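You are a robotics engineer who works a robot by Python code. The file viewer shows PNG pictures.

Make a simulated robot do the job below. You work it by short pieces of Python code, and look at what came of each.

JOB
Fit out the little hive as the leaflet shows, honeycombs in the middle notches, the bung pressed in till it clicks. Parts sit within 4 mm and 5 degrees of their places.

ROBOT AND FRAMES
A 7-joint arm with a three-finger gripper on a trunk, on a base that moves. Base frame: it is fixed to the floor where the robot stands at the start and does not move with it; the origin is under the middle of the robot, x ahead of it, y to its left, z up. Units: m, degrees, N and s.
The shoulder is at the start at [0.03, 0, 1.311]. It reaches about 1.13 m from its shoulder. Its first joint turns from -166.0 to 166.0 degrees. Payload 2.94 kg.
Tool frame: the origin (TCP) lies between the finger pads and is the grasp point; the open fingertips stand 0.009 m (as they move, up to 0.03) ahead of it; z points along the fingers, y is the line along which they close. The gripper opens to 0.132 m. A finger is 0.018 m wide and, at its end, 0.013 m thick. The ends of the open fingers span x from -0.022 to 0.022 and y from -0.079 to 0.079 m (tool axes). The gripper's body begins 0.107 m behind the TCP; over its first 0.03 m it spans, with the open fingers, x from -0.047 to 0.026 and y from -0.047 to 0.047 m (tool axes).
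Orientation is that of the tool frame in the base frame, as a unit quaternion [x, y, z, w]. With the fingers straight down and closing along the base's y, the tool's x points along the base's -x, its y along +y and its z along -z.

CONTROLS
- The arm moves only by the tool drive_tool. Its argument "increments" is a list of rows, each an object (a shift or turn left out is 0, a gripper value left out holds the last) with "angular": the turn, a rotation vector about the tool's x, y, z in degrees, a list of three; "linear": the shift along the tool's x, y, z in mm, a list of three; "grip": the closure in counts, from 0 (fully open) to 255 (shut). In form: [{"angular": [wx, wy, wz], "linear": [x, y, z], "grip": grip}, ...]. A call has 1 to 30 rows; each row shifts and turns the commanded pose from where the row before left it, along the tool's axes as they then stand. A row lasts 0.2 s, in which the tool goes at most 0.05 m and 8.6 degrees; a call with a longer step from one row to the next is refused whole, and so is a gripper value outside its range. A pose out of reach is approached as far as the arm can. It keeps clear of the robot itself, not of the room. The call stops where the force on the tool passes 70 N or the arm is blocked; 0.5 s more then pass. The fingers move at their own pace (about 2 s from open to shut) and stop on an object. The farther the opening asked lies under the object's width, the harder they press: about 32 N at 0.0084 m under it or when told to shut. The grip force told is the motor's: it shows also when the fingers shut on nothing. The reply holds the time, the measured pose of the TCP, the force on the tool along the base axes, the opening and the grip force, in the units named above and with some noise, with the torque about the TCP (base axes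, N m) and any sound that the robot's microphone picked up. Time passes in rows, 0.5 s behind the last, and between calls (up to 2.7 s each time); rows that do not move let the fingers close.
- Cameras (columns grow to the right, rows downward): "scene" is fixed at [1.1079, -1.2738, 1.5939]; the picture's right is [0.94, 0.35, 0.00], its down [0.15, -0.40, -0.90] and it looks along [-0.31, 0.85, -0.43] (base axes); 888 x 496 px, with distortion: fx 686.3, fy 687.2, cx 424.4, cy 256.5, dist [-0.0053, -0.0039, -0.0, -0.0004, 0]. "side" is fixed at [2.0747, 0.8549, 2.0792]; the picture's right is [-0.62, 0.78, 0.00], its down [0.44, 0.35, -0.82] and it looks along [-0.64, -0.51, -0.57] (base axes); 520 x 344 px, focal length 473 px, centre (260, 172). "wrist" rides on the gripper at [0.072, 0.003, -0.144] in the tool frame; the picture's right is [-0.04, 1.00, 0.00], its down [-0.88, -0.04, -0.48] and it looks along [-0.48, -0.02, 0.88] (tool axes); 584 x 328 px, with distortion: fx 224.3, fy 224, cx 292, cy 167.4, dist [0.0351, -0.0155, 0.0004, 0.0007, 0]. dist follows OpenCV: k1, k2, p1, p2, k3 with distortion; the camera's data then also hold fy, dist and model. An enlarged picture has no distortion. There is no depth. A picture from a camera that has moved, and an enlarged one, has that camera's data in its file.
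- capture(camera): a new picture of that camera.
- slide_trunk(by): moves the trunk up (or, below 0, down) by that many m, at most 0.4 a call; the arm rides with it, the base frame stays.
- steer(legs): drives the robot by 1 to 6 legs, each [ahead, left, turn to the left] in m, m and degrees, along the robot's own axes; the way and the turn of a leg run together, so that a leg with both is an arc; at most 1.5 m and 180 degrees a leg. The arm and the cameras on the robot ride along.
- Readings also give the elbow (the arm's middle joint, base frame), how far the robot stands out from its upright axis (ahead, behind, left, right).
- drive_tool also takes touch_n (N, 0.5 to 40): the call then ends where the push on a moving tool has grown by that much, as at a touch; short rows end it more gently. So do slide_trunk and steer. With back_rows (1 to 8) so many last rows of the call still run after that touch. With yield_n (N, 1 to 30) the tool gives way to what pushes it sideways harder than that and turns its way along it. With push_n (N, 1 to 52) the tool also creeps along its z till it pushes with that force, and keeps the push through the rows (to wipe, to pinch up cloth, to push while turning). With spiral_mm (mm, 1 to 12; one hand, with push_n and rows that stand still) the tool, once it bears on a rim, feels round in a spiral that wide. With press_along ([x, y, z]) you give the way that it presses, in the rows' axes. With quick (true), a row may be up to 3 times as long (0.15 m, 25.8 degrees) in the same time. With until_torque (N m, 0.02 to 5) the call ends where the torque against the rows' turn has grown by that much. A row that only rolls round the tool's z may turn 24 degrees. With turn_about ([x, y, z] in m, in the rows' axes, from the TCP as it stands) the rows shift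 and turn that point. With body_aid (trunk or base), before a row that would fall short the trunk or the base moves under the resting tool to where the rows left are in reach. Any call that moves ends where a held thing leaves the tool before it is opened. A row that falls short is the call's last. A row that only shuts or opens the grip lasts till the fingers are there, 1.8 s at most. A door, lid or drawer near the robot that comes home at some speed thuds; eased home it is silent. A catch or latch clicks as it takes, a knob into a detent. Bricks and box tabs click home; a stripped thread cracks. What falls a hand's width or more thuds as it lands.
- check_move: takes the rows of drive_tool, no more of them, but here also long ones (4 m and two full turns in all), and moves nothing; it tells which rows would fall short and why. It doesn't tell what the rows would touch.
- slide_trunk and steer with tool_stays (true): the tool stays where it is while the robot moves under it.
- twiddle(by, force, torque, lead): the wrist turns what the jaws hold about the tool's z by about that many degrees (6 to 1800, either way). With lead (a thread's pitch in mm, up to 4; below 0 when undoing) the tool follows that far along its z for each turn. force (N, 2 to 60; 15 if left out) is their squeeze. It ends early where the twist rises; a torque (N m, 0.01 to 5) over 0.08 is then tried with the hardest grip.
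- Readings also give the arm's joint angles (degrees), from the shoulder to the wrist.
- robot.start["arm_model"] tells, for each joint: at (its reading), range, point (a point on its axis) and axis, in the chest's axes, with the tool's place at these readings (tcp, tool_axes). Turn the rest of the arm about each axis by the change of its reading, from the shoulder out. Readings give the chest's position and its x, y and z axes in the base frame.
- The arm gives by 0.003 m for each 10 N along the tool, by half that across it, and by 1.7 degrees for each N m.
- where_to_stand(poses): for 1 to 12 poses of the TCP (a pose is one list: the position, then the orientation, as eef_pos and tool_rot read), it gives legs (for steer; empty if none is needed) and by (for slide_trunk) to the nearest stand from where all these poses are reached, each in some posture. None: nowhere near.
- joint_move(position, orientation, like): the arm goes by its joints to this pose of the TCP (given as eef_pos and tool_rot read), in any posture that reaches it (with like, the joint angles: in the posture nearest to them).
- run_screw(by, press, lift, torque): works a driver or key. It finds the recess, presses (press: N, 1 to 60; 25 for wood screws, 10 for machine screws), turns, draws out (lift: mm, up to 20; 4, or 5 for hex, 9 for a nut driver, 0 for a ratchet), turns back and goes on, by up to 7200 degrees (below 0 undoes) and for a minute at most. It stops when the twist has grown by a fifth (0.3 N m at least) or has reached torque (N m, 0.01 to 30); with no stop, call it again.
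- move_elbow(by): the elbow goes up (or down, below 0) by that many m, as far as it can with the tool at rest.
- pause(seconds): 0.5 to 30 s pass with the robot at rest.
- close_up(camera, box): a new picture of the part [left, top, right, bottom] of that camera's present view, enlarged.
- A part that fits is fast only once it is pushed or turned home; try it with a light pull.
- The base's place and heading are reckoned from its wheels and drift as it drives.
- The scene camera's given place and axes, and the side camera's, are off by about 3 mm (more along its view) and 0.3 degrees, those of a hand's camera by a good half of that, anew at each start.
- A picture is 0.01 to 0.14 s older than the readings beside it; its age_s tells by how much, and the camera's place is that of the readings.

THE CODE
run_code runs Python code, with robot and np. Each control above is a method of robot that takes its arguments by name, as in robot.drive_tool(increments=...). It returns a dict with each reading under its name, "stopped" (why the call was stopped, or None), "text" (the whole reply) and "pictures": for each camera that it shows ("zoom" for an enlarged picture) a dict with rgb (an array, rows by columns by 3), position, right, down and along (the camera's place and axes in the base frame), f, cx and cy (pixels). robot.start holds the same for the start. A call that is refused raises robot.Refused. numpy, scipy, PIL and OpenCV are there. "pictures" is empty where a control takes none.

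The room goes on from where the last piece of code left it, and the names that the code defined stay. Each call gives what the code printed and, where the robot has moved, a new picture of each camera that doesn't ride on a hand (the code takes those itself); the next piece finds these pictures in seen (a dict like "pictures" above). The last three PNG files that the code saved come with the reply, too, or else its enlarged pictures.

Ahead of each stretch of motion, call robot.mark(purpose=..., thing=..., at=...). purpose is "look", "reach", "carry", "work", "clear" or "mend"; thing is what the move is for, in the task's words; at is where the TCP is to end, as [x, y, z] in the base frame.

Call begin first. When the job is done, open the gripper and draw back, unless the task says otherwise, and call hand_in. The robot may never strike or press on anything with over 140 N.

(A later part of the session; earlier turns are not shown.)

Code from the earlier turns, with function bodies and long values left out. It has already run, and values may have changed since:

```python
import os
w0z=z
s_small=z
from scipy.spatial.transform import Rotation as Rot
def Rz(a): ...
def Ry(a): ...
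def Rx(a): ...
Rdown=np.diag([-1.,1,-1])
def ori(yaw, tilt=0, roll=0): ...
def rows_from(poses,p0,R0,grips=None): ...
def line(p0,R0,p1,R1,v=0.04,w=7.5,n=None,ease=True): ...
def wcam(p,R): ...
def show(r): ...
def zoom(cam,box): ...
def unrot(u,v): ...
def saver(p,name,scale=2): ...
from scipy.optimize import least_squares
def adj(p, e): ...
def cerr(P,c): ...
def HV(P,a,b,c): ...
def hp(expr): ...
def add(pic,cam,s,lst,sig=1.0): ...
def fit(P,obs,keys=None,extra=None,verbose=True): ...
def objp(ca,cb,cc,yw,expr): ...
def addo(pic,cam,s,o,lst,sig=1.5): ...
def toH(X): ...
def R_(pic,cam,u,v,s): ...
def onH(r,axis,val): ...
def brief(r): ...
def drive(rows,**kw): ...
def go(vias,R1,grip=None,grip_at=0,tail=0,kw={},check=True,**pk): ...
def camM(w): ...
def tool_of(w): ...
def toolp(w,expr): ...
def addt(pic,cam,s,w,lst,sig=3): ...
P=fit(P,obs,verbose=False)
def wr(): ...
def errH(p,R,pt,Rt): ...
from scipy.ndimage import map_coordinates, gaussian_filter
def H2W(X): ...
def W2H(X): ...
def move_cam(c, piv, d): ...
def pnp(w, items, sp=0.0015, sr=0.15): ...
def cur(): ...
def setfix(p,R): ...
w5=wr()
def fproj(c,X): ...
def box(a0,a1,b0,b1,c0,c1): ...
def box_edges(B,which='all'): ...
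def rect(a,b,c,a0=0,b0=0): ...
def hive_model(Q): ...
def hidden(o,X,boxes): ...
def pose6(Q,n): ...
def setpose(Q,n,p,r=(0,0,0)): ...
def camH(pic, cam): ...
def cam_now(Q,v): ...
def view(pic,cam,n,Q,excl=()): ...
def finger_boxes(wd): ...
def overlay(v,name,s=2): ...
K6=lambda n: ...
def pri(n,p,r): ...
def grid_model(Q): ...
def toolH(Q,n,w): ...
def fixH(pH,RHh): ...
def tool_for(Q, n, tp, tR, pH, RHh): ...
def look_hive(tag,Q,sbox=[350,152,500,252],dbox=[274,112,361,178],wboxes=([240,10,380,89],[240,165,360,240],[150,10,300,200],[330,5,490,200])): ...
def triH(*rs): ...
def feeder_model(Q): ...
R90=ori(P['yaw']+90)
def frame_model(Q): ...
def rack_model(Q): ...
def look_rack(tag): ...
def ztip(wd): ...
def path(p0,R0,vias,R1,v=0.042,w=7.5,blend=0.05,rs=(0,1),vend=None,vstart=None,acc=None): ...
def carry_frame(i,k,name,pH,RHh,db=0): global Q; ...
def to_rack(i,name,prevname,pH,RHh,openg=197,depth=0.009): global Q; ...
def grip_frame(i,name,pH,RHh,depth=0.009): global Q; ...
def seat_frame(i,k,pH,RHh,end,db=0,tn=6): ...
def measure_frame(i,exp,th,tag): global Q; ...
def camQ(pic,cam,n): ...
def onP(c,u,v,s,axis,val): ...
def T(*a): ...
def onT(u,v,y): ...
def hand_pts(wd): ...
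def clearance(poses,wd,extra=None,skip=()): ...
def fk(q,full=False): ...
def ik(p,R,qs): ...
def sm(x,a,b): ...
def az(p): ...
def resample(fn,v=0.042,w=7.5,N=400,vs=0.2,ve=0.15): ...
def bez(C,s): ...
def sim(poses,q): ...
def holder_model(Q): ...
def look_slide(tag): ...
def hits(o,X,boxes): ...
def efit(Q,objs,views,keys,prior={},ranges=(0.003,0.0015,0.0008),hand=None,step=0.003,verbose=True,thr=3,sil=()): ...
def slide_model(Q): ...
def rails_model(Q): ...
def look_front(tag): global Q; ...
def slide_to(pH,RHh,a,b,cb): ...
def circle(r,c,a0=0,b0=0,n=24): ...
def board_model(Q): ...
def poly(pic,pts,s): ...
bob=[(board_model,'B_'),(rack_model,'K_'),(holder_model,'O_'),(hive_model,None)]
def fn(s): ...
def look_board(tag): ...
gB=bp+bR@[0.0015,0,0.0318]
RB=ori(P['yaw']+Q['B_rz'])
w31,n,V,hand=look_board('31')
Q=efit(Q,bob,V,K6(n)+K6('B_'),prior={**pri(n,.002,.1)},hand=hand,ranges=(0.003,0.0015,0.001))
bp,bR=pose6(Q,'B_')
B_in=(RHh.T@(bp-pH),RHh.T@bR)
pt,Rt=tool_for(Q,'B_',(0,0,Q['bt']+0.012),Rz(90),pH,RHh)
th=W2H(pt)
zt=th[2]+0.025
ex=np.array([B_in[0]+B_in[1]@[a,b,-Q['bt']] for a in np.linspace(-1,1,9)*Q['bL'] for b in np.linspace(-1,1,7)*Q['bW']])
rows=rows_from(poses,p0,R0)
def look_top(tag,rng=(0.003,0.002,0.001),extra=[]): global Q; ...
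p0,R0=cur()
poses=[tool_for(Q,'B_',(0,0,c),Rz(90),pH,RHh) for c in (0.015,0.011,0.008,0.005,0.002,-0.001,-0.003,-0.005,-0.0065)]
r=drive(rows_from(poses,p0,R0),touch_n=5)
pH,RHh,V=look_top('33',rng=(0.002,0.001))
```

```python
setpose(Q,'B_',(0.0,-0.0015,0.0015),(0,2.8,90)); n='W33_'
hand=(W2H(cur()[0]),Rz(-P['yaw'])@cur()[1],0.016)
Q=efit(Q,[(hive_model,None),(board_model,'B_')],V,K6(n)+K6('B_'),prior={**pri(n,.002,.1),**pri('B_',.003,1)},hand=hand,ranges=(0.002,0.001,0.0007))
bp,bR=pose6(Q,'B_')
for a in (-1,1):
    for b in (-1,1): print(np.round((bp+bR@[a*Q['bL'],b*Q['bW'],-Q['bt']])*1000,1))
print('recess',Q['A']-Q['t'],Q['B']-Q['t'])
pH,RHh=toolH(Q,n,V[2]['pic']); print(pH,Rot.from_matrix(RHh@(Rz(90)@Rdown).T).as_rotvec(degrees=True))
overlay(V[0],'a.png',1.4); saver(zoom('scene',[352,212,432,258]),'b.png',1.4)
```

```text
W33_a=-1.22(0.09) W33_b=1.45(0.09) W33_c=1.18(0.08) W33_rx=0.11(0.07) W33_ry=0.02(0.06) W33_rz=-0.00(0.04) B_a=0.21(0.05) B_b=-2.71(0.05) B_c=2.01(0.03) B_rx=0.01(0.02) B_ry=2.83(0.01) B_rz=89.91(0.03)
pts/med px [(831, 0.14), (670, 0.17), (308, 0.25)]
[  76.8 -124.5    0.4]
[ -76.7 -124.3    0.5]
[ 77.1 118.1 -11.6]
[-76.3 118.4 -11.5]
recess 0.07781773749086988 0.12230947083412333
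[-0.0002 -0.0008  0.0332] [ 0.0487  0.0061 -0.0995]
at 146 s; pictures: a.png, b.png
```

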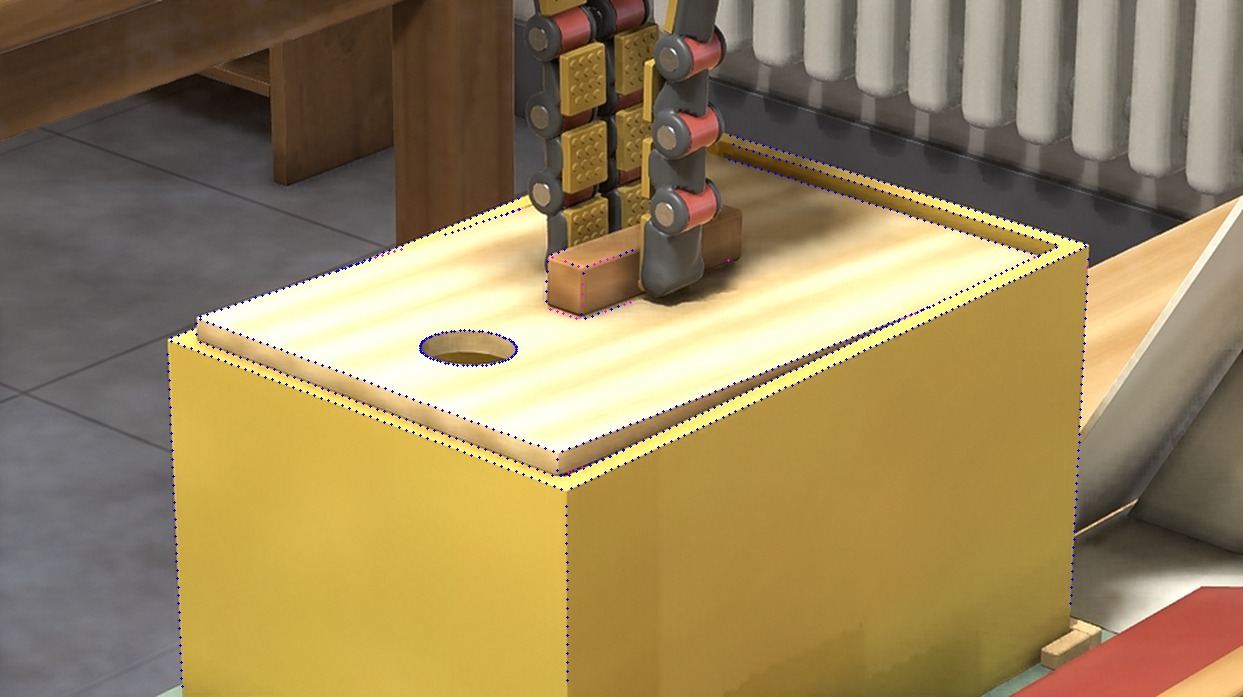

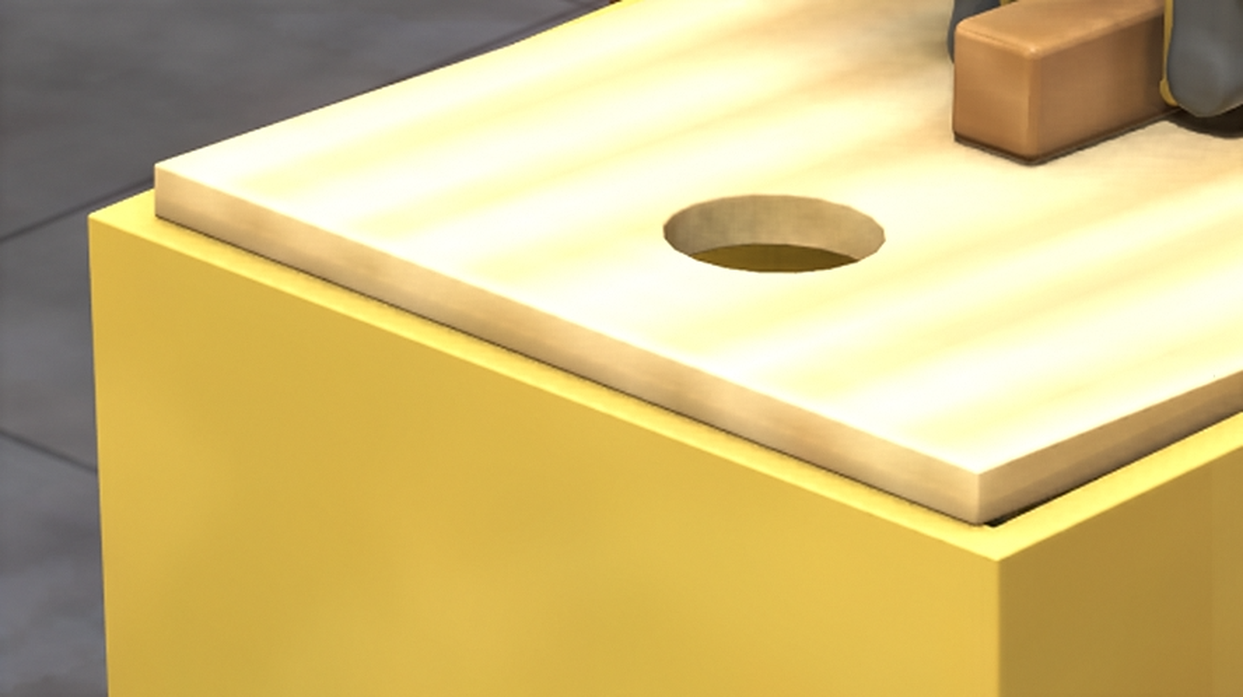

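```python
fixH(pH,RHh); p0,R0=cur(); bp,bR=pose6(Q,'B_')
B_in=(RHh.T@(bp-pH),RHh.T@bR)
robot.mark(purpose='mend',thing='cover board',at=list(H2W([0,0.002,0.027])))
piv=np.array([0,0.1217,-0.0115]); poses=[]
def board_at(ang,piv):
    R=Rz(90)@Ry(ang); return tool_for(Q,'B_',piv-R@[Q['bL'],0,-Q['bt']],R,pH,RHh)
poses=[board_at(2.9,piv+[0,-0.0017,0.0002]),board_at(2.9,piv+[0,0,0.0002])]
r=drive(rows_from(poses,p0,R0)+[{},{}],touch_n=6)
pH,RHh,V=look_top('34',rng=(0.002,0.001,0.0007)); bp,bR=pose6(Q,'B_')
for a in (-1,1):
    for b in (-1,1): print(np.round((bp+bR@[a*Q['bL'],b*Q['bW'],-Q['bt']])*1000,1))
os.remove('b.png'); saver(zoom('scene',[352,212,432,258]),'a.png',1.2)
```

```text
t 146.5 stop: None | H [ 0.   1.3 31.7] F_H [ 0.3 -3.4 -0.7] T_H [-0.03 -0.02 -0.15] w 0.016 ff 31.5
   >> mean force: [-0.45, -1.24, -1.61]
W34_a=-2.13(0.08) W34_b=1.46(0.09) W34_c=0.86(0.07) W34_rx=0.08(0.07) W34_ry=-0.04(0.06) W34_rz=-0.03(0.04) B_a=-0.43(0.05) B_b=0.96(0.06) B_c=2.04(0.03) B_rx=0.02(0.02) B_ry=2.46(0.01) B_rz=90.12(0.04)
pts/med px [(881, 0.15), (654, 0.17), (305, 0.19)]
[  76.5 -120.6   -0.3]
[ -76.9 -120.9   -0.3]
[ 76.1 122.1 -10.8]
[-77.4 121.8 -10.7]
at 147 s; pictures: scene, side, a.png
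```

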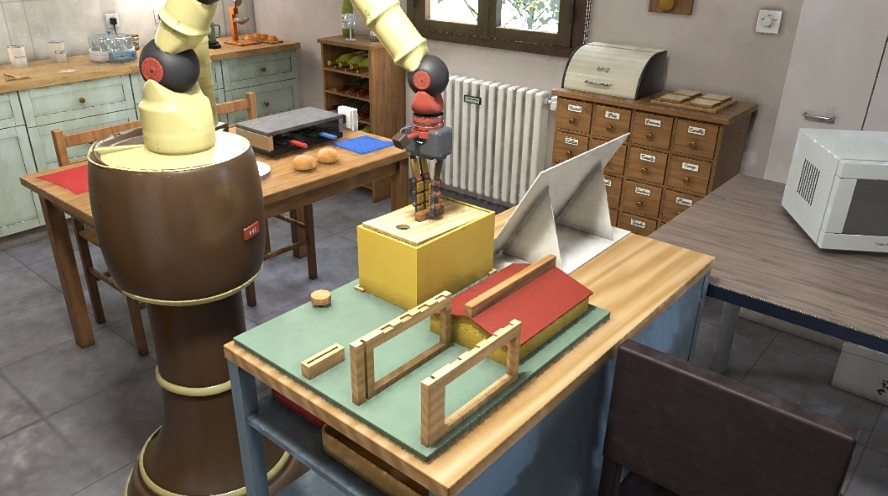

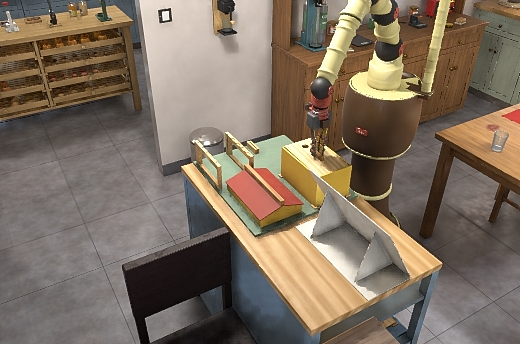

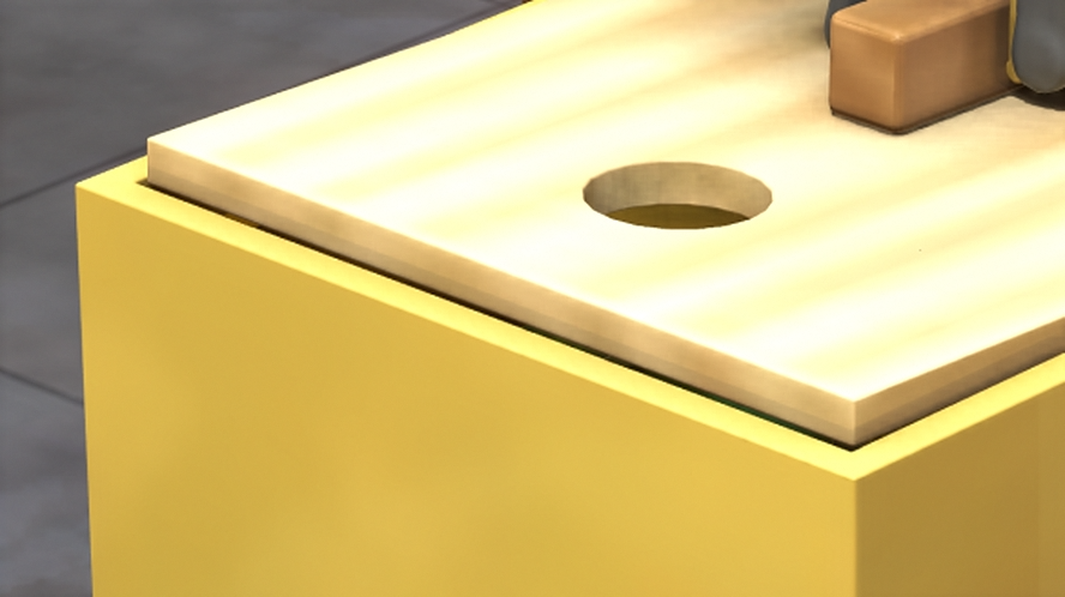

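```python
fixH(pH,RHh); p0,R0=cur(); bp,bR=pose6(Q,'B_'); B_in=(RHh.T@(bp-pH),RHh.T@bR)
poses=[board_at(a,np.array([0,0.1218,c])) for a,c in [(2.0,-0.0109),(1.4,-0.011),(0.8,-0.0112),(0.3,-0.0115),(0,-0.012),(0,-0.013),(0,-0.014)]]
r=drive(rows_from(poses,p0,R0),touch_n=6)
pH,RHh,V=look_top('35',rng=(0.002,0.001,0.0007)); bp,bR=pose6(Q,'B_')
for a in (-1,1):
    for b in (-1,1): print(np.round((bp+bR@[a*Q['bL'],b*Q['bW'],-Q['bt']])*1000,1))
os.remove('b.png'); saver(V[0]['pic'],'a.png',1.3)
```

```text
t 148.2 stop: None | H [ 0.9 -0.3 26.1] F_H [-1.1 -2.5  4.4] T_H [0.06 0.04 0.05] w 0.016 ff 31.7
W35_a=-0.77(0.08) W35_b=1.20(0.09) W35_c=1.03(0.06) W35_rx=-0.07(0.06) W35_ry=-0.05(0.07) W35_rz=-0.04(0.03) B_a=0.10(0.05) B_b=0.83(0.06) B_c=-3.97(0.03) B_rx=-0.02(0.03) B_ry=0.07(0.02) B_rz=90.04(0.04)
pts/med px [(783, 0.13), (685, 0.15), (351, 0.08)]
[  76.9 -120.6  -11.3]
[ -76.6 -120.7  -11.4]
[ 76.8 122.3 -11.6]
[-76.7 122.2 -11.7]
at 148 s; pictures: scene, side, a.png
```

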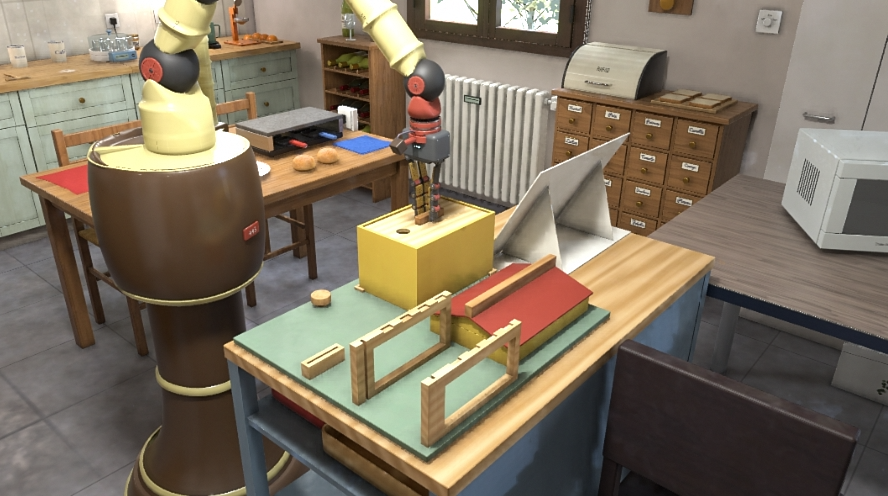

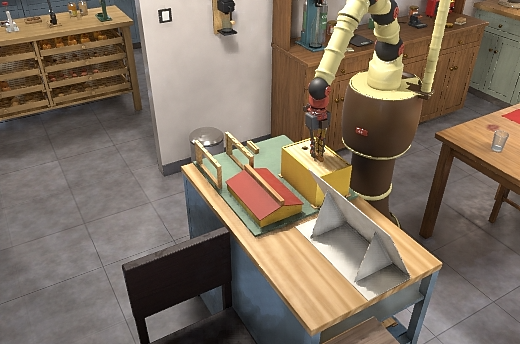

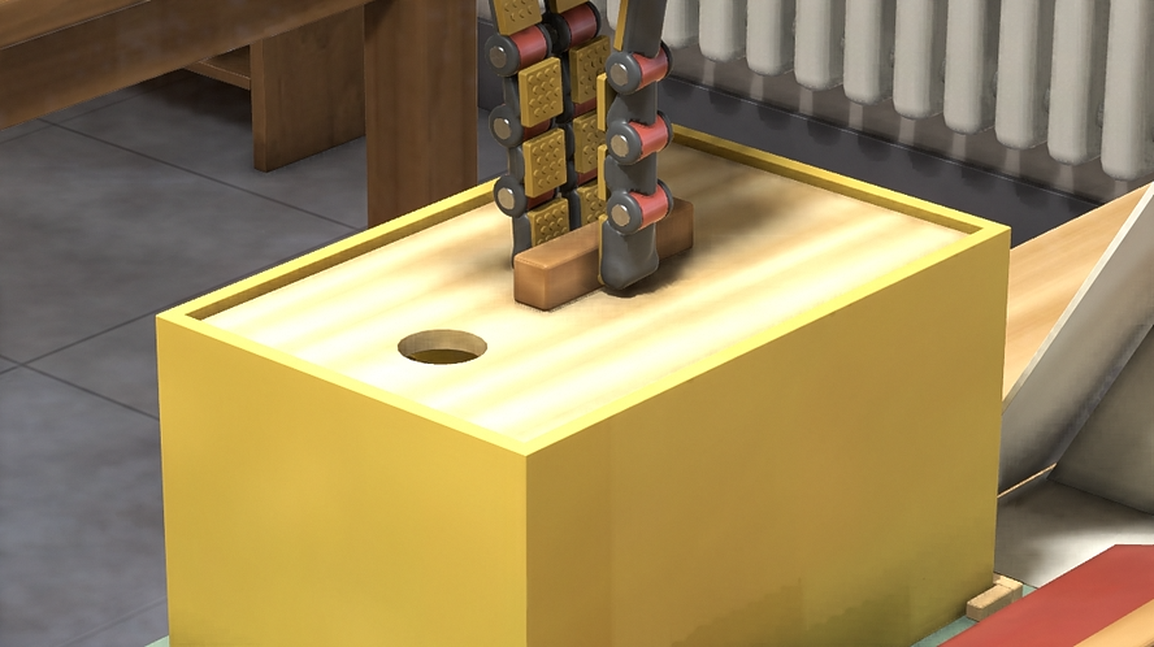

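```python
pH_last,RH_last=pH,RHh
s_u=zoom('scene',[296,280,346,314]); saver(s_u,'a.png',1.2)
print(T((camQ(s_small,'scene','S_'),704,156,1.5),(camQ(w5,'wrist','W5_'),331,61,2),(adj(camH(w0z,'wrist'),np.zeros(6)),724,177,2)))
c=camQ(s_u,'scene','S_'); print(c['f'])
```

```text
(array([ -96.8, -229.8, -127.2]), array([2.5, 0.7, 2.9]))
10069.5
at 148 s; pictures: a.png
```

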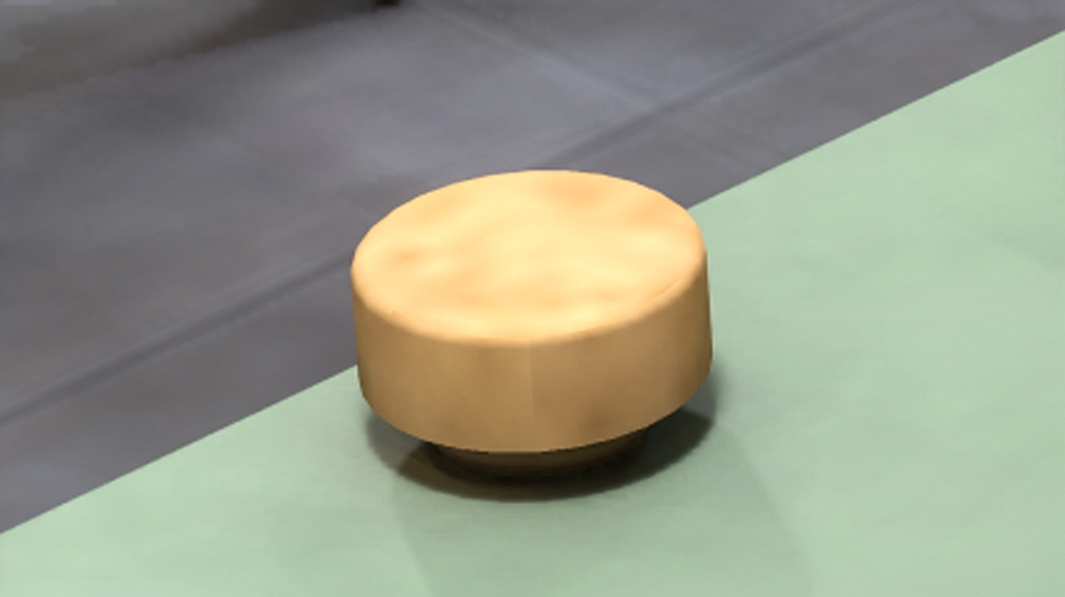

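```python
robot.mark(purpose='clear',thing='cover board',at=list(H2W(pH_last+[0,0,0.04])))
r=drive([{'grip':212}])
fixH(pH_last,RH_last); U=np.array([-0.096,-0.2295,-0.1256])
robot.mark(purpose='reach',thing='bung',at=list(H2W([U[0],U[1],-0.1075])))
p0,R0=cur(); poses=path(p0,R0,[H2W(pH_last+[0,0,0.055]),H2W([U[0],U[1],0.08]),H2W([U[0],U[1],-0.06])],R90,v=0.038,blend=[(0.03,0.06),(0.07,0.09)],rs=(0.1,0.8),vstart=0.006)
print(len(poses),clearance(poses[2:],0.06,skip=('board',)))
rows=rows_from(poses,p0,R0); rows[3]['grip']=139; print(robot.check_move(increments=rows)['text'])
r=drive(rows+[{},{}]); print(errH(*cur(),*poses[-1]))
w40=wr(); saver(w40,'a.png',2)
```

```text
t 149.7 stop: None | H [ 1.1 -0.2 25.9] F_H [-0.4  0.4 -0.2] T_H [-0.04  0.01 -0.01] w 0.0224 ff 0.1
   >> mean force: [0.35, -0.02, 0.29]
14 {'hive': (0.0441, 0), 'mat': (0.0581, 11), 'rack': (0.2144, 2), 'roof': (0.1344, 0), 'bung': (0.0293, 11), 'leaf': (0.161, 0), 'robot': (0.2081, 11)}
every row is in reach
t 153.6 stop: None | H [ -93.5 -230.   -63.9] F_H [ 0.4  0.1 -0.3] T_H [-0.04  0.01 -0.01] w 0.0601 ff 0.1
   >> mean force: [-0.13, 0.1, -0.11]
(array([ 2.3, -0.9, -3.9]), array([ 0.16, -0.26,  0.09]))
at 154 s; pictures: scene, side, a.png
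```

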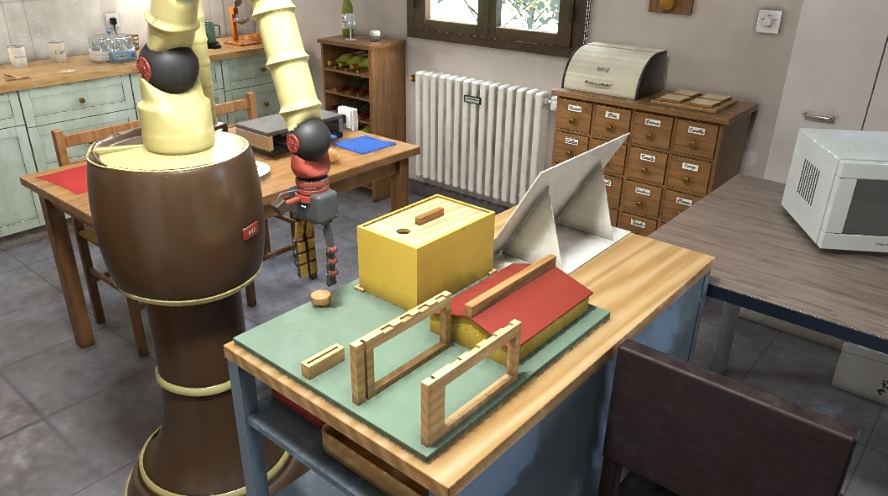

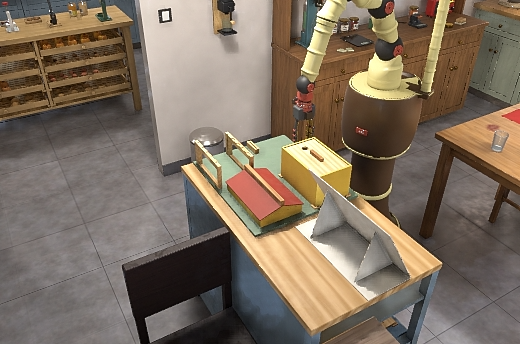

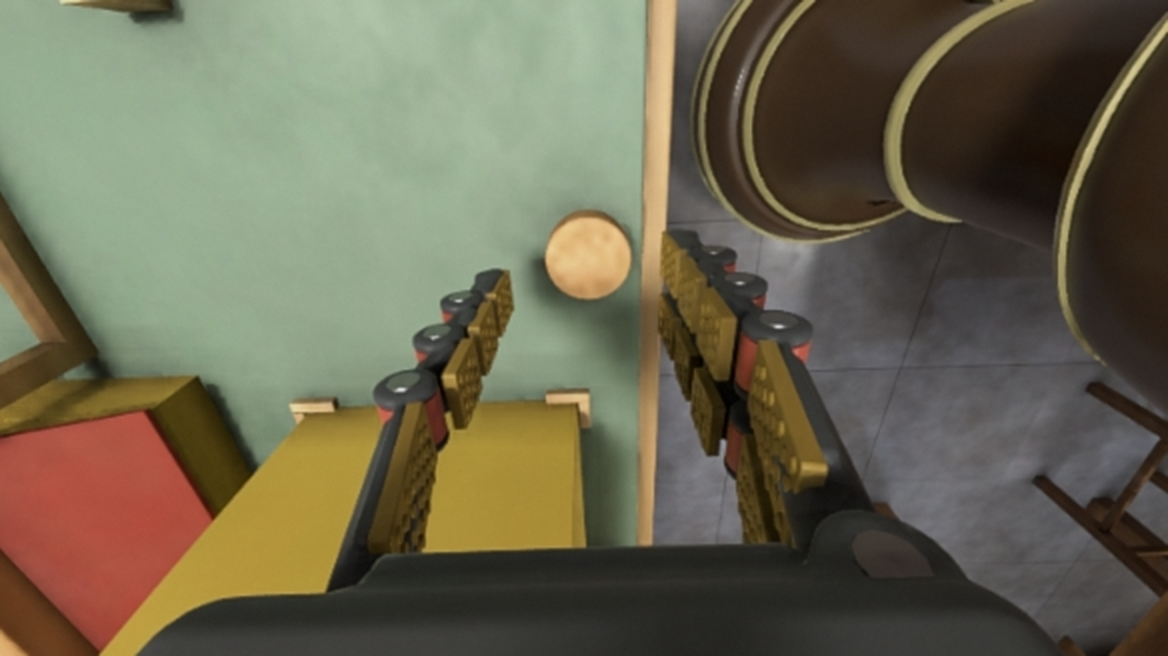

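```python
def bung_pts(Q):
    r,h,f=Q['ur'],Q['uh'],0.0015; t=np.linspace(0,2*np.pi,72,endpoint=False); out=[]
    for ph in np.linspace(0,np.pi/2,4):
        rr=r-f+f*np.cos(ph)
        for z in (-f+f*np.sin(ph),-h+f-f*np.sin(ph)): out.append(np.stack([rr*np.cos(t),rr*np.sin(t),z+0*t],1))
    p,R=pose6(Q,'U_'); return np.concatenate(out)@R.T+p
def bfit(Q,views,keys,hand,ranges=(0.004,0.002,0.001),prior={}):
    Q=dict(Q); th=np.linspace(0,2*np.pi,72,endpoint=False); N=np.stack([np.cos(th),np.sin(th)],1); base={k:Q[k] for k in keys}
    for rg in ranges:
        X=bung_pts(Q); M=[]
        for v in views:
            c=cam_now(Q,v); uv=fproj(c,X); j=(uv@N.T).argmax(0); ppm=c['f']/((X[0]-c['position'])@c['along'])
            ok=~hidden((c['position']-hand[0])@hand[1],(X[j]-hand[0])@hand[1],finger_boxes(hand[2]))
            Hh,Ww=v['img'].shape[:2]; ok&=(uv[j,0]>8)&(uv[j,0]<Ww-8)&(uv[j,1]>8)&(uv[j,1]<Hh-8)
            rp=max(2,rg*ppm); ss=np.arange(-rp-1,rp+1.01,0.25); q=uv[j,None]+N[:,None]*ss[None,:,None]
            pr=np.stack([map_coordinates(v['img'][...,ch],[q[...,1],q[...,0]],order=1,mode='nearest') for ch in range(3)],-1)
            g=np.linalg.norm(pr[:,4:]-pr[:,:-4],axis=2); s2=ss[2:-2]; k=(g*np.exp(-0.5*(s2/rp)**2)).argmax(1); ok&=(g.max(1)>3)&(k>1)&(k<len(s2)-2)
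            pts=uv[j]+N*s2[k,None]; M.append((ok,(pts*N).sum(1),pts,ppm))
        def res(x):
            Z=dict(Q);Z.update(zip(keys,x)); X=bung_pts(Z)
            return np.concatenate([(((fproj(cam_now(Z,v),X)@N.T).max(0)-m[1])/m[3]/0.00015)[m[0]] for v,m in zip(views,M)]+[[(Z[k]-base[k])/prior.get(k,2 if k[-2:] in('rx','ry','rz') else 0.01) for k in keys]])
        s=least_squares(res,[Q[k] for k in keys],x_scale=[0.3 if k[-2:] in('rx','ry','rz') else 0.001 for k in keys],loss='soft_l1',f_scale=1); Q.update(zip(keys,s.x))
    print({k:round(Q[k]*(1 if k[-2:] in('rx','ry','rz') else 1000),2) for k in keys},'n',[int(m[0].sum()) for m in M],'med mm',np.median(np.abs(s.fun))*0.15)
    for v,m in zip(views,M): v['m']=(None,m[2][m[0]],N[m[0]]); v['res']=np.zeros(m[0].sum())
    return Q
Q.update(ur=0.022,uh=0.0156); setpose(Q,'U_',U)
n='W40_'; setpose(Q,n,(-0.0013,0.0018,0.0015)); p,R=cur(); hand=(W2H(p),Rz(-P['yaw'])@R,0.06)
Vh=[view(zoom('wrist',[0,150,330,328]),'wrist',n,Q)]
Vu=[view(zoom('scene',[290,270,356,314]),'scene','S_',Q),view(zoom('wrist',[245,95,345,160]),'wrist',n,Q)]
setpose(Q,n,hand[0]+[-0.0013,0.0015,0.0017]-W2H(tool_of(w40)[0]))
Q=bfit(Q,Vu,['U_a','U_b','U_c','ur','uh'],hand)
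pH,RHh=toolH(Q,n,w40); print(pH,hand[0])
overlay(Vu[0],'a.png',1.1); overlay(Vu[1],'b.png',1.5)
```

```text
{'U_a': np.float64(-96.34), 'U_b': np.float64(-227.94), 'U_c': np.float64(-126.19), 'ur': np.float64(21.0), 'uh': np.float64(16.26)} n [72, 72] med mm 0.1724811679782369
[-0.095  -0.2289 -0.0622] [-0.0937 -0.2304 -0.0639]
at 154 s; pictures: a.png, b.png
```

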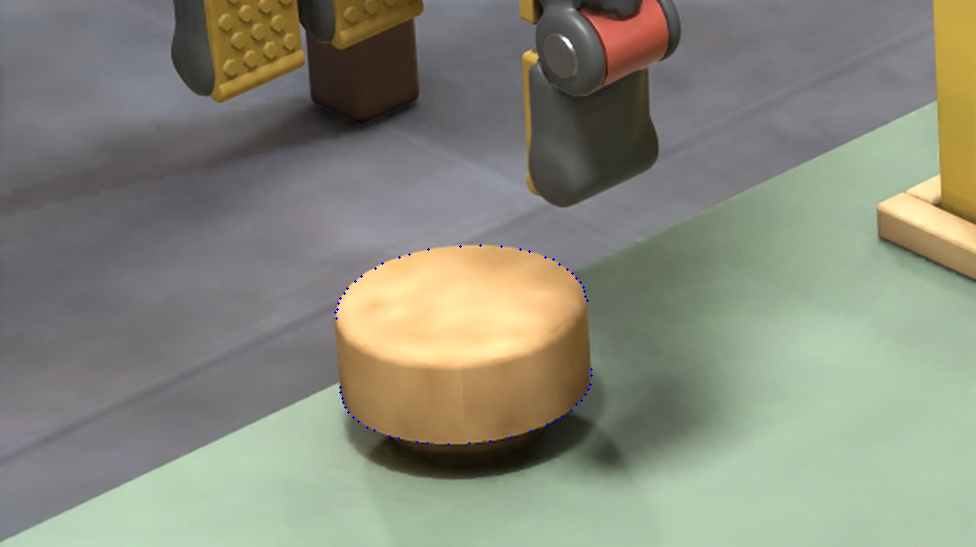

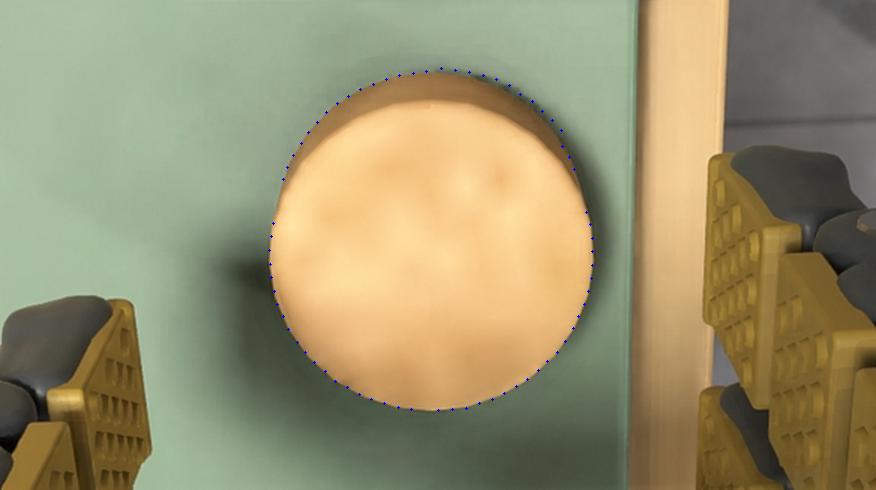

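```python
fixH(pH,RHh); p0,R0=cur(); gU=np.array([Q['U_a'],Q['U_b'],Q['U_c']-Q['uh']+0.0032+0.0308])
poses=path(p0,R0,[H2W(gU+[0,0,0.02]),H2W(gU)],R90,v=0.016,blend=0.015,rs=(0,0.6))
r=drive(rows_from(poses,p0,R0)+[{},{'grip':255},{}])
w41=wr(); n='W41_'; setpose(Q,n,(0,0,0)); p,R=cur(); hand=(W2H(p),Rz(-P['yaw'])@R,r['grip_width'])
setpose(Q,n,hand[0]+[-0.0013,0.0015,0.0017]-W2H(tool_of(w41)[0]))
Vu=[view(zoom('scene',[290,270,356,314]),'scene','S_',Q),view(zoom('wrist',[235,105,355,190]),'wrist',n,Q)]
Q=bfit(Q,Vu,['U_a','U_b','U_c']+K6(n)[:3],hand,prior={**pri(n,0.0005,.1),'U_c':0.0002})
pH,RHh=toolH(Q,n,w41); print(pH,hand[0])
overlay(Vu[0],'a.png',1.1); overlay(Vu[1],'b.png',1.5)
```

```text
t 156.5 stop: None | H [ -94.8 -230.2 -109.6] F_H [0.1 0.9 0.1] T_H [0.01 0.   0.01] w 0.0406 ff 31.0
   >> mean force: [0.13, -0.08, 0.0]
{'U_a': np.float64(-97.75), 'U_b': np.float64(-227.44), 'U_c': np.float64(-126.26), 'W41_a': np.float64(-2.9), 'W41_b': np.float64(-4.84), 'W41_c': np.float64(14.49)} n [29, 57] med mm 0.1859287940803668
[-0.0985 -0.2343 -0.0963] [-0.0951 -0.2299 -0.11  ]
at 157 s; pictures: scene, side, a.png, b.png
```

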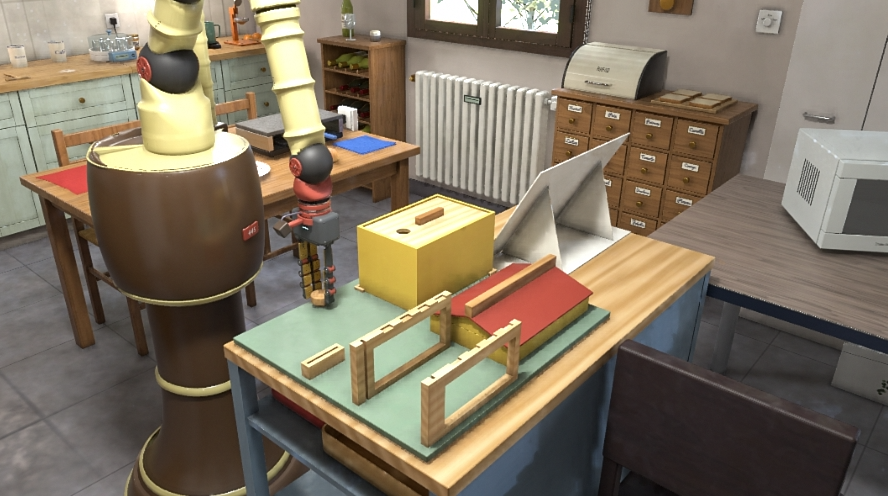

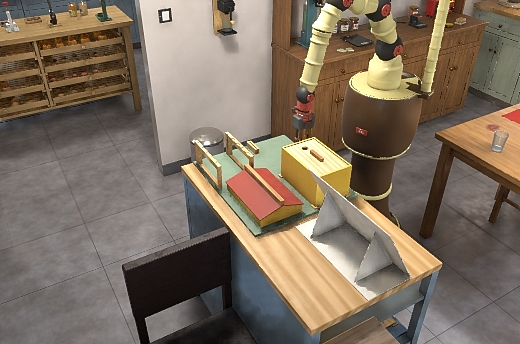

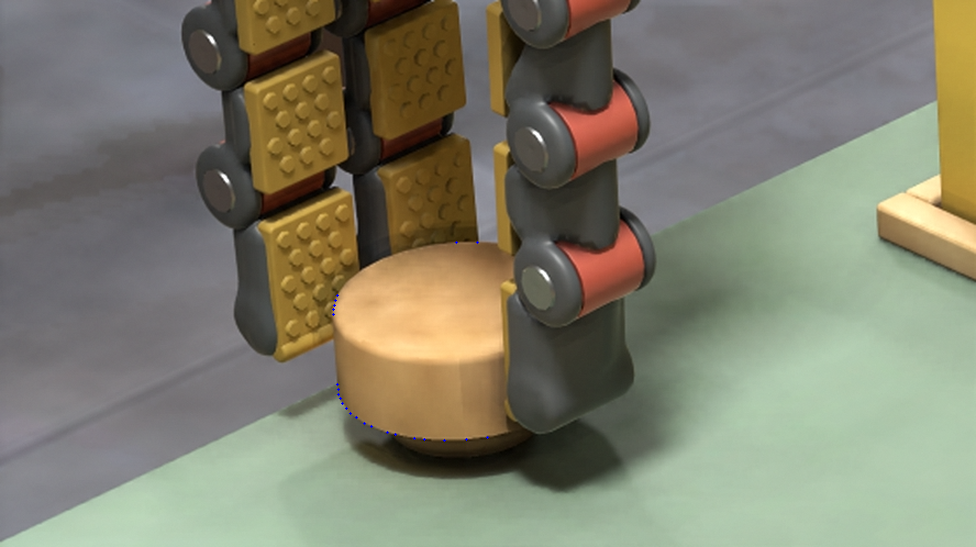

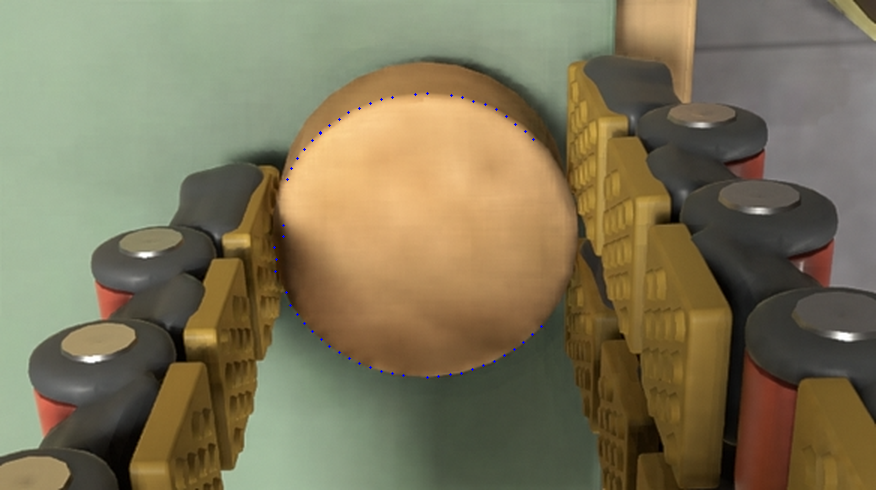

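```python
pH=hand[0]+[-0.0013,0.0015,0.0017]; RHh=hand[1]; fixH(pH,RHh)
bp,bR=pose6(Q,'B_'); hole=bp+bR@[Q['bo'],0,0]; print(hole); plug=0.007; zin=pH[2]-Q['U_c']
th=np.array([hole[0],hole[1],hole[2]+0.010+plug+Q['uh']+zin])
robot.mark(purpose='carry',thing='bung',at=list(H2W(th-[0,0,0.01])))
p0,R0=cur(); poses=path(p0,R0,[H2W([pH[0],pH[1],th[2]+0.03]),H2W(th+[0,0,0.03]),H2W(th)],R90,v=0.036,blend=[(0.09,0.08),(0.05,0.025)],rs=(0.1,0.8),vstart=0.006)
ex=np.array([[a,b,zin+0.023] for a in (-.021,0,.021) for b in (-.021,0,.021)])
print(len(poses),clearance(poses[1:-1],0.041,ex,skip=('board','bung')))
rows=rows_from(poses,p0,R0); r=drive(rows+[{},{},{}]); print(errH(*cur(),*poses[-1]))
w42,n,V,hand=look_hive('42',Q,sbox=[345,175,505,280],dbox=[274,122,361,188],wboxes=([20,0,560,280],))
setpose(Q,n,hand[0]+[-0.0013,0.0015,0.0017]-W2H(tool_of(w42)[0]))
Vu=[view(zoom('scene',[370,195,440,242]),'scene','S_',Q),view(zoom('side',[282,128,327,158]),'side','D_',Q),view(zoom('wrist',[235,105,355,190]),'wrist',n,Q)]
saver(Vu[0]['pic'],'a.png',1.2); saver(Vu[1]['pic'],'b.png',2); saver(V[2]['pic'],'c.png',2)
```

```text
[ 0.0001 -0.0774 -0.0039]
13 {'hive': (0.0147, 10), 'mat': (0.0358, 0), 'rack': (0.1858, 10), 'roof': (0.1231, 10), 'leaf': (0.2066, 10), 'robot': (0.208, 2)}
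t 160.5 stop: None | H [  0.5 -79.4  44.9] F_H [-0.1  0.9 -0.1] T_H [-0.01 -0.01 -0.03] w 0.0406 ff 30.6
   >> mean force: [0.13, -0.06, -0.23]
(array([ 0.3, -2. , -2.1]), array([-0.14, -0.07, -0.13]))
at 160 s; pictures: scene, side, a.png, b.png, c.png
```

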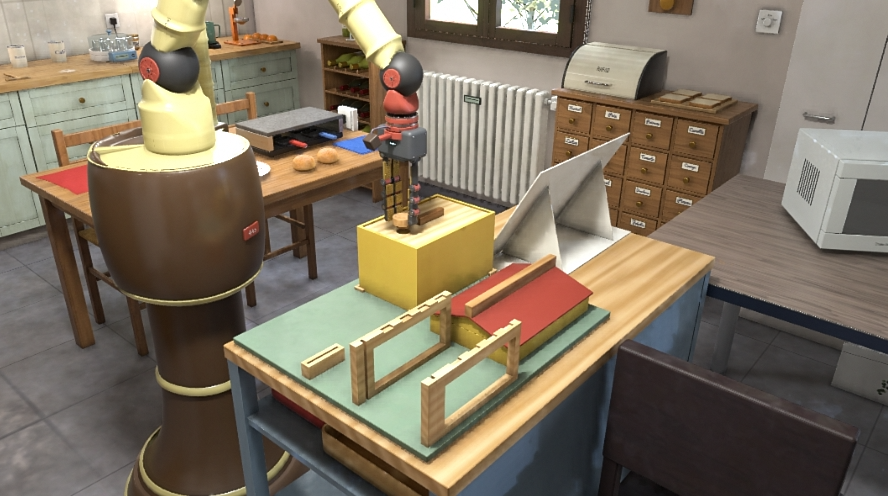

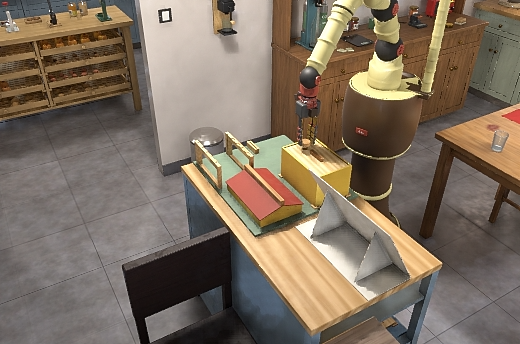

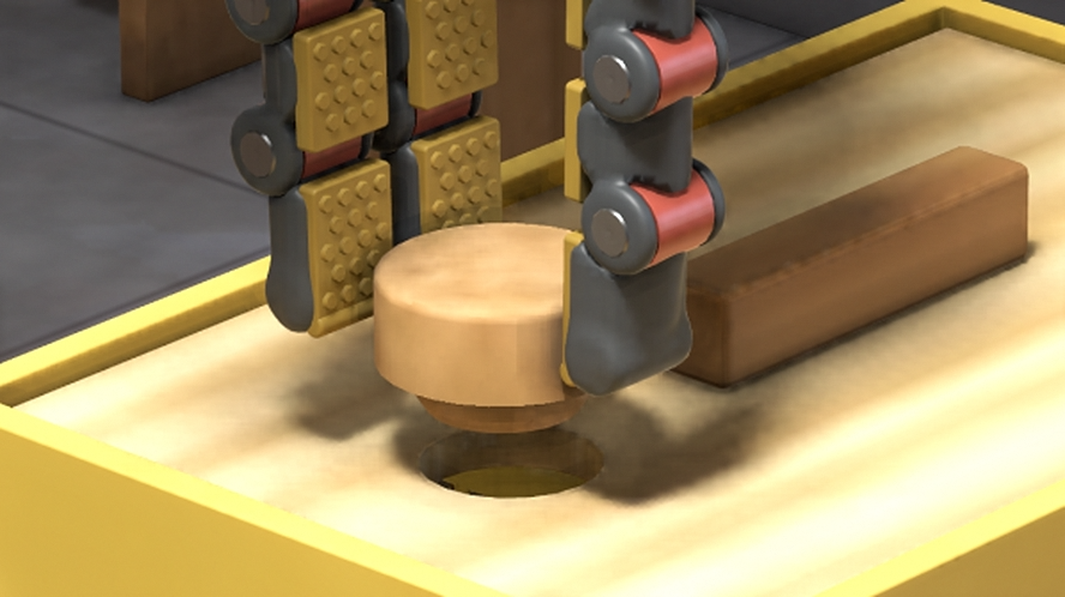

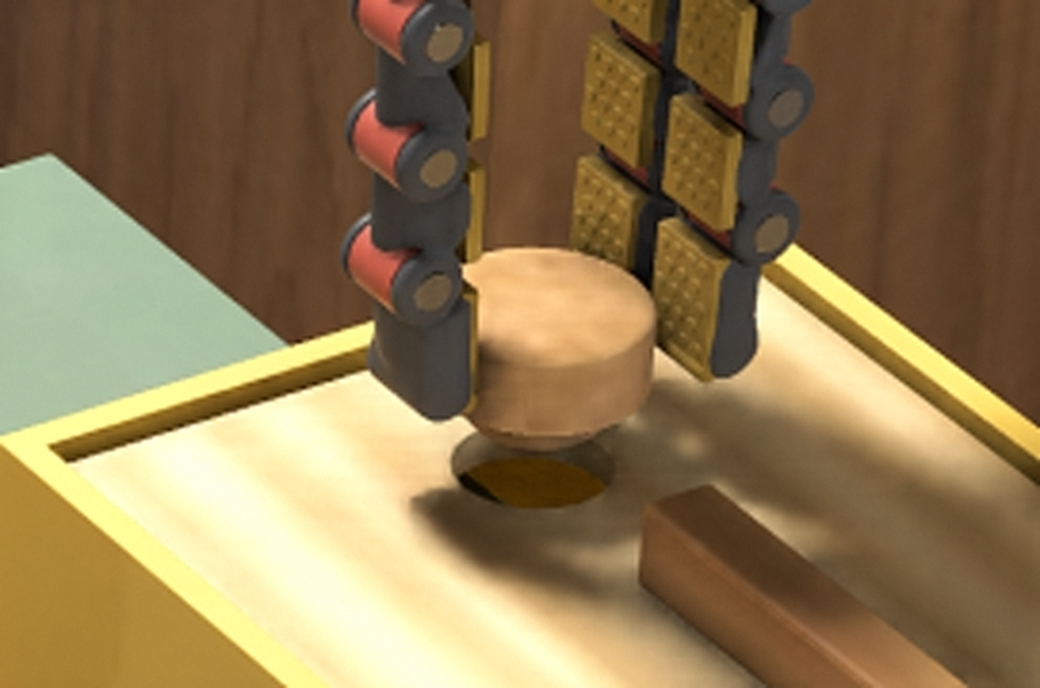

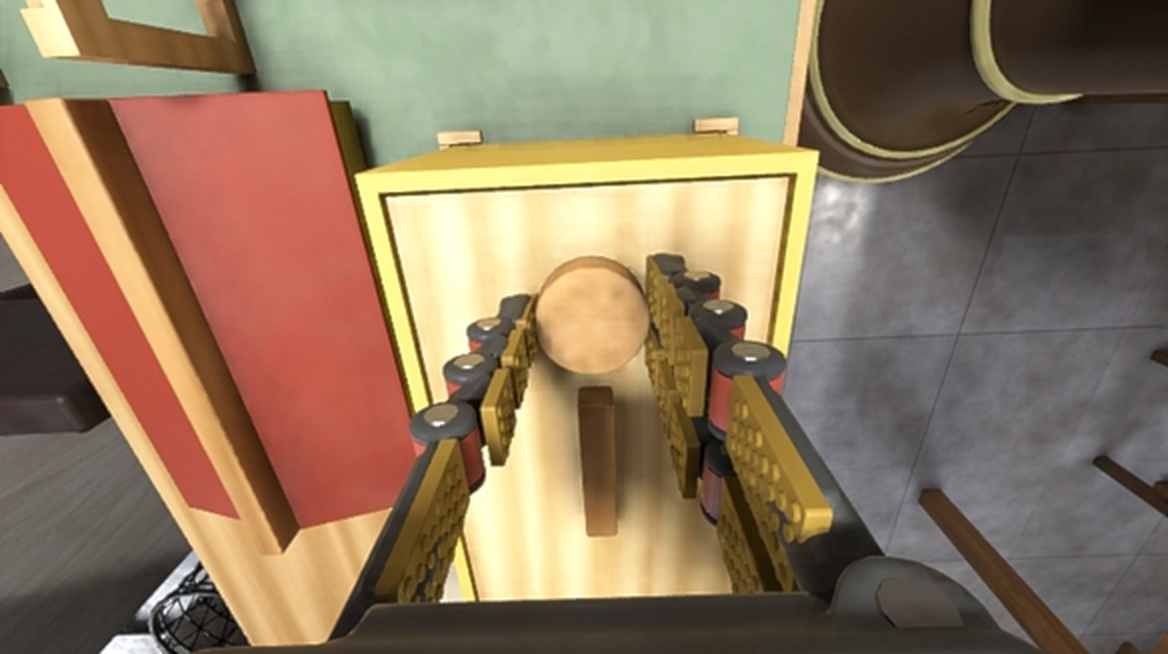

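```python
def bung_box(Q): return np.array([((0,0,-0.005),(0,0,-0.004))]),[box(-.0215,.0215,-.0215,.0215,-0.0165,0.0005),box(-.015,.015,-.015,.015,-.024,0)]
setpose(Q,'U_',hand[0]+[-0.0013-0.0005,0.0015+0.0005,0.0017-zin])
Q=efit(Q,[(hive_model,None),(board_model,'B_'),(bung_box,'U_')],V+Vu[:2],K6(n)+['B_a','B_b','B_c','bo','bob'],prior={**pri(n,.002,.1)},hand=hand,ranges=(0.002,0.001,0.0007))
bp,bR=pose6(Q,'B_'); hole=bp+bR@[Q['bo'],Q['bob'],0]; print('hole',hole*1000)
pH,RHh=toolH(Q,n,w42); print(pH,hand[0],Rot.from_matrix(RHh@(Rz(90)@Rdown).T).as_rotvec(degrees=True))
hand=(pH,RHh,0.0406)
Q=bfit(Q,Vu[:2],['U_a','U_b','U_c'],hand,ranges=(0.003,0.0015,0.001))
Q=bfit(Q,Vu,['U_a','U_b','U_c'],hand,ranges=(0.001,0.0007))
overlay(Vu[0],'a.png',1.2); overlay(Vu[2],'b.png',1.5)
```

```text
W42_a=-1.17(0.12) W42_b=2.74(0.06) W42_c=0.83(0.10) W42_rx=-0.13(0.05) W42_ry=0.04(0.08) W42_rz=-0.08(0.03) B_a=0.09(0.04) B_b=1.31(0.05) B_c=-4.25(0.03) bo=-78.16(0.07) bob=-0.07(0.05)
pts/med px [(724, 0.18), (734, 0.18), (502, 0.08), (337, 0.94), (301, 0.36)]
hole [  0.2219 -76.8541  -4.1544]
[-0.0008 -0.0767  0.0467] [ 0.0005 -0.0794  0.0452] [-0.338  -0.006  -0.1365]
{'U_a': np.float64(-0.32), 'U_b': np.float64(-77.91), 'U_c': np.float64(29.93)} n [40, 38] med mm 0.09361084418394587
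{'U_a': np.float64(-0.53), 'U_b': np.float64(-77.82), 'U_c': np.float64(29.85)} n [40, 38, 58] med mm 0.08533529111544187
at 160 s; pictures: a.png, b.png
```

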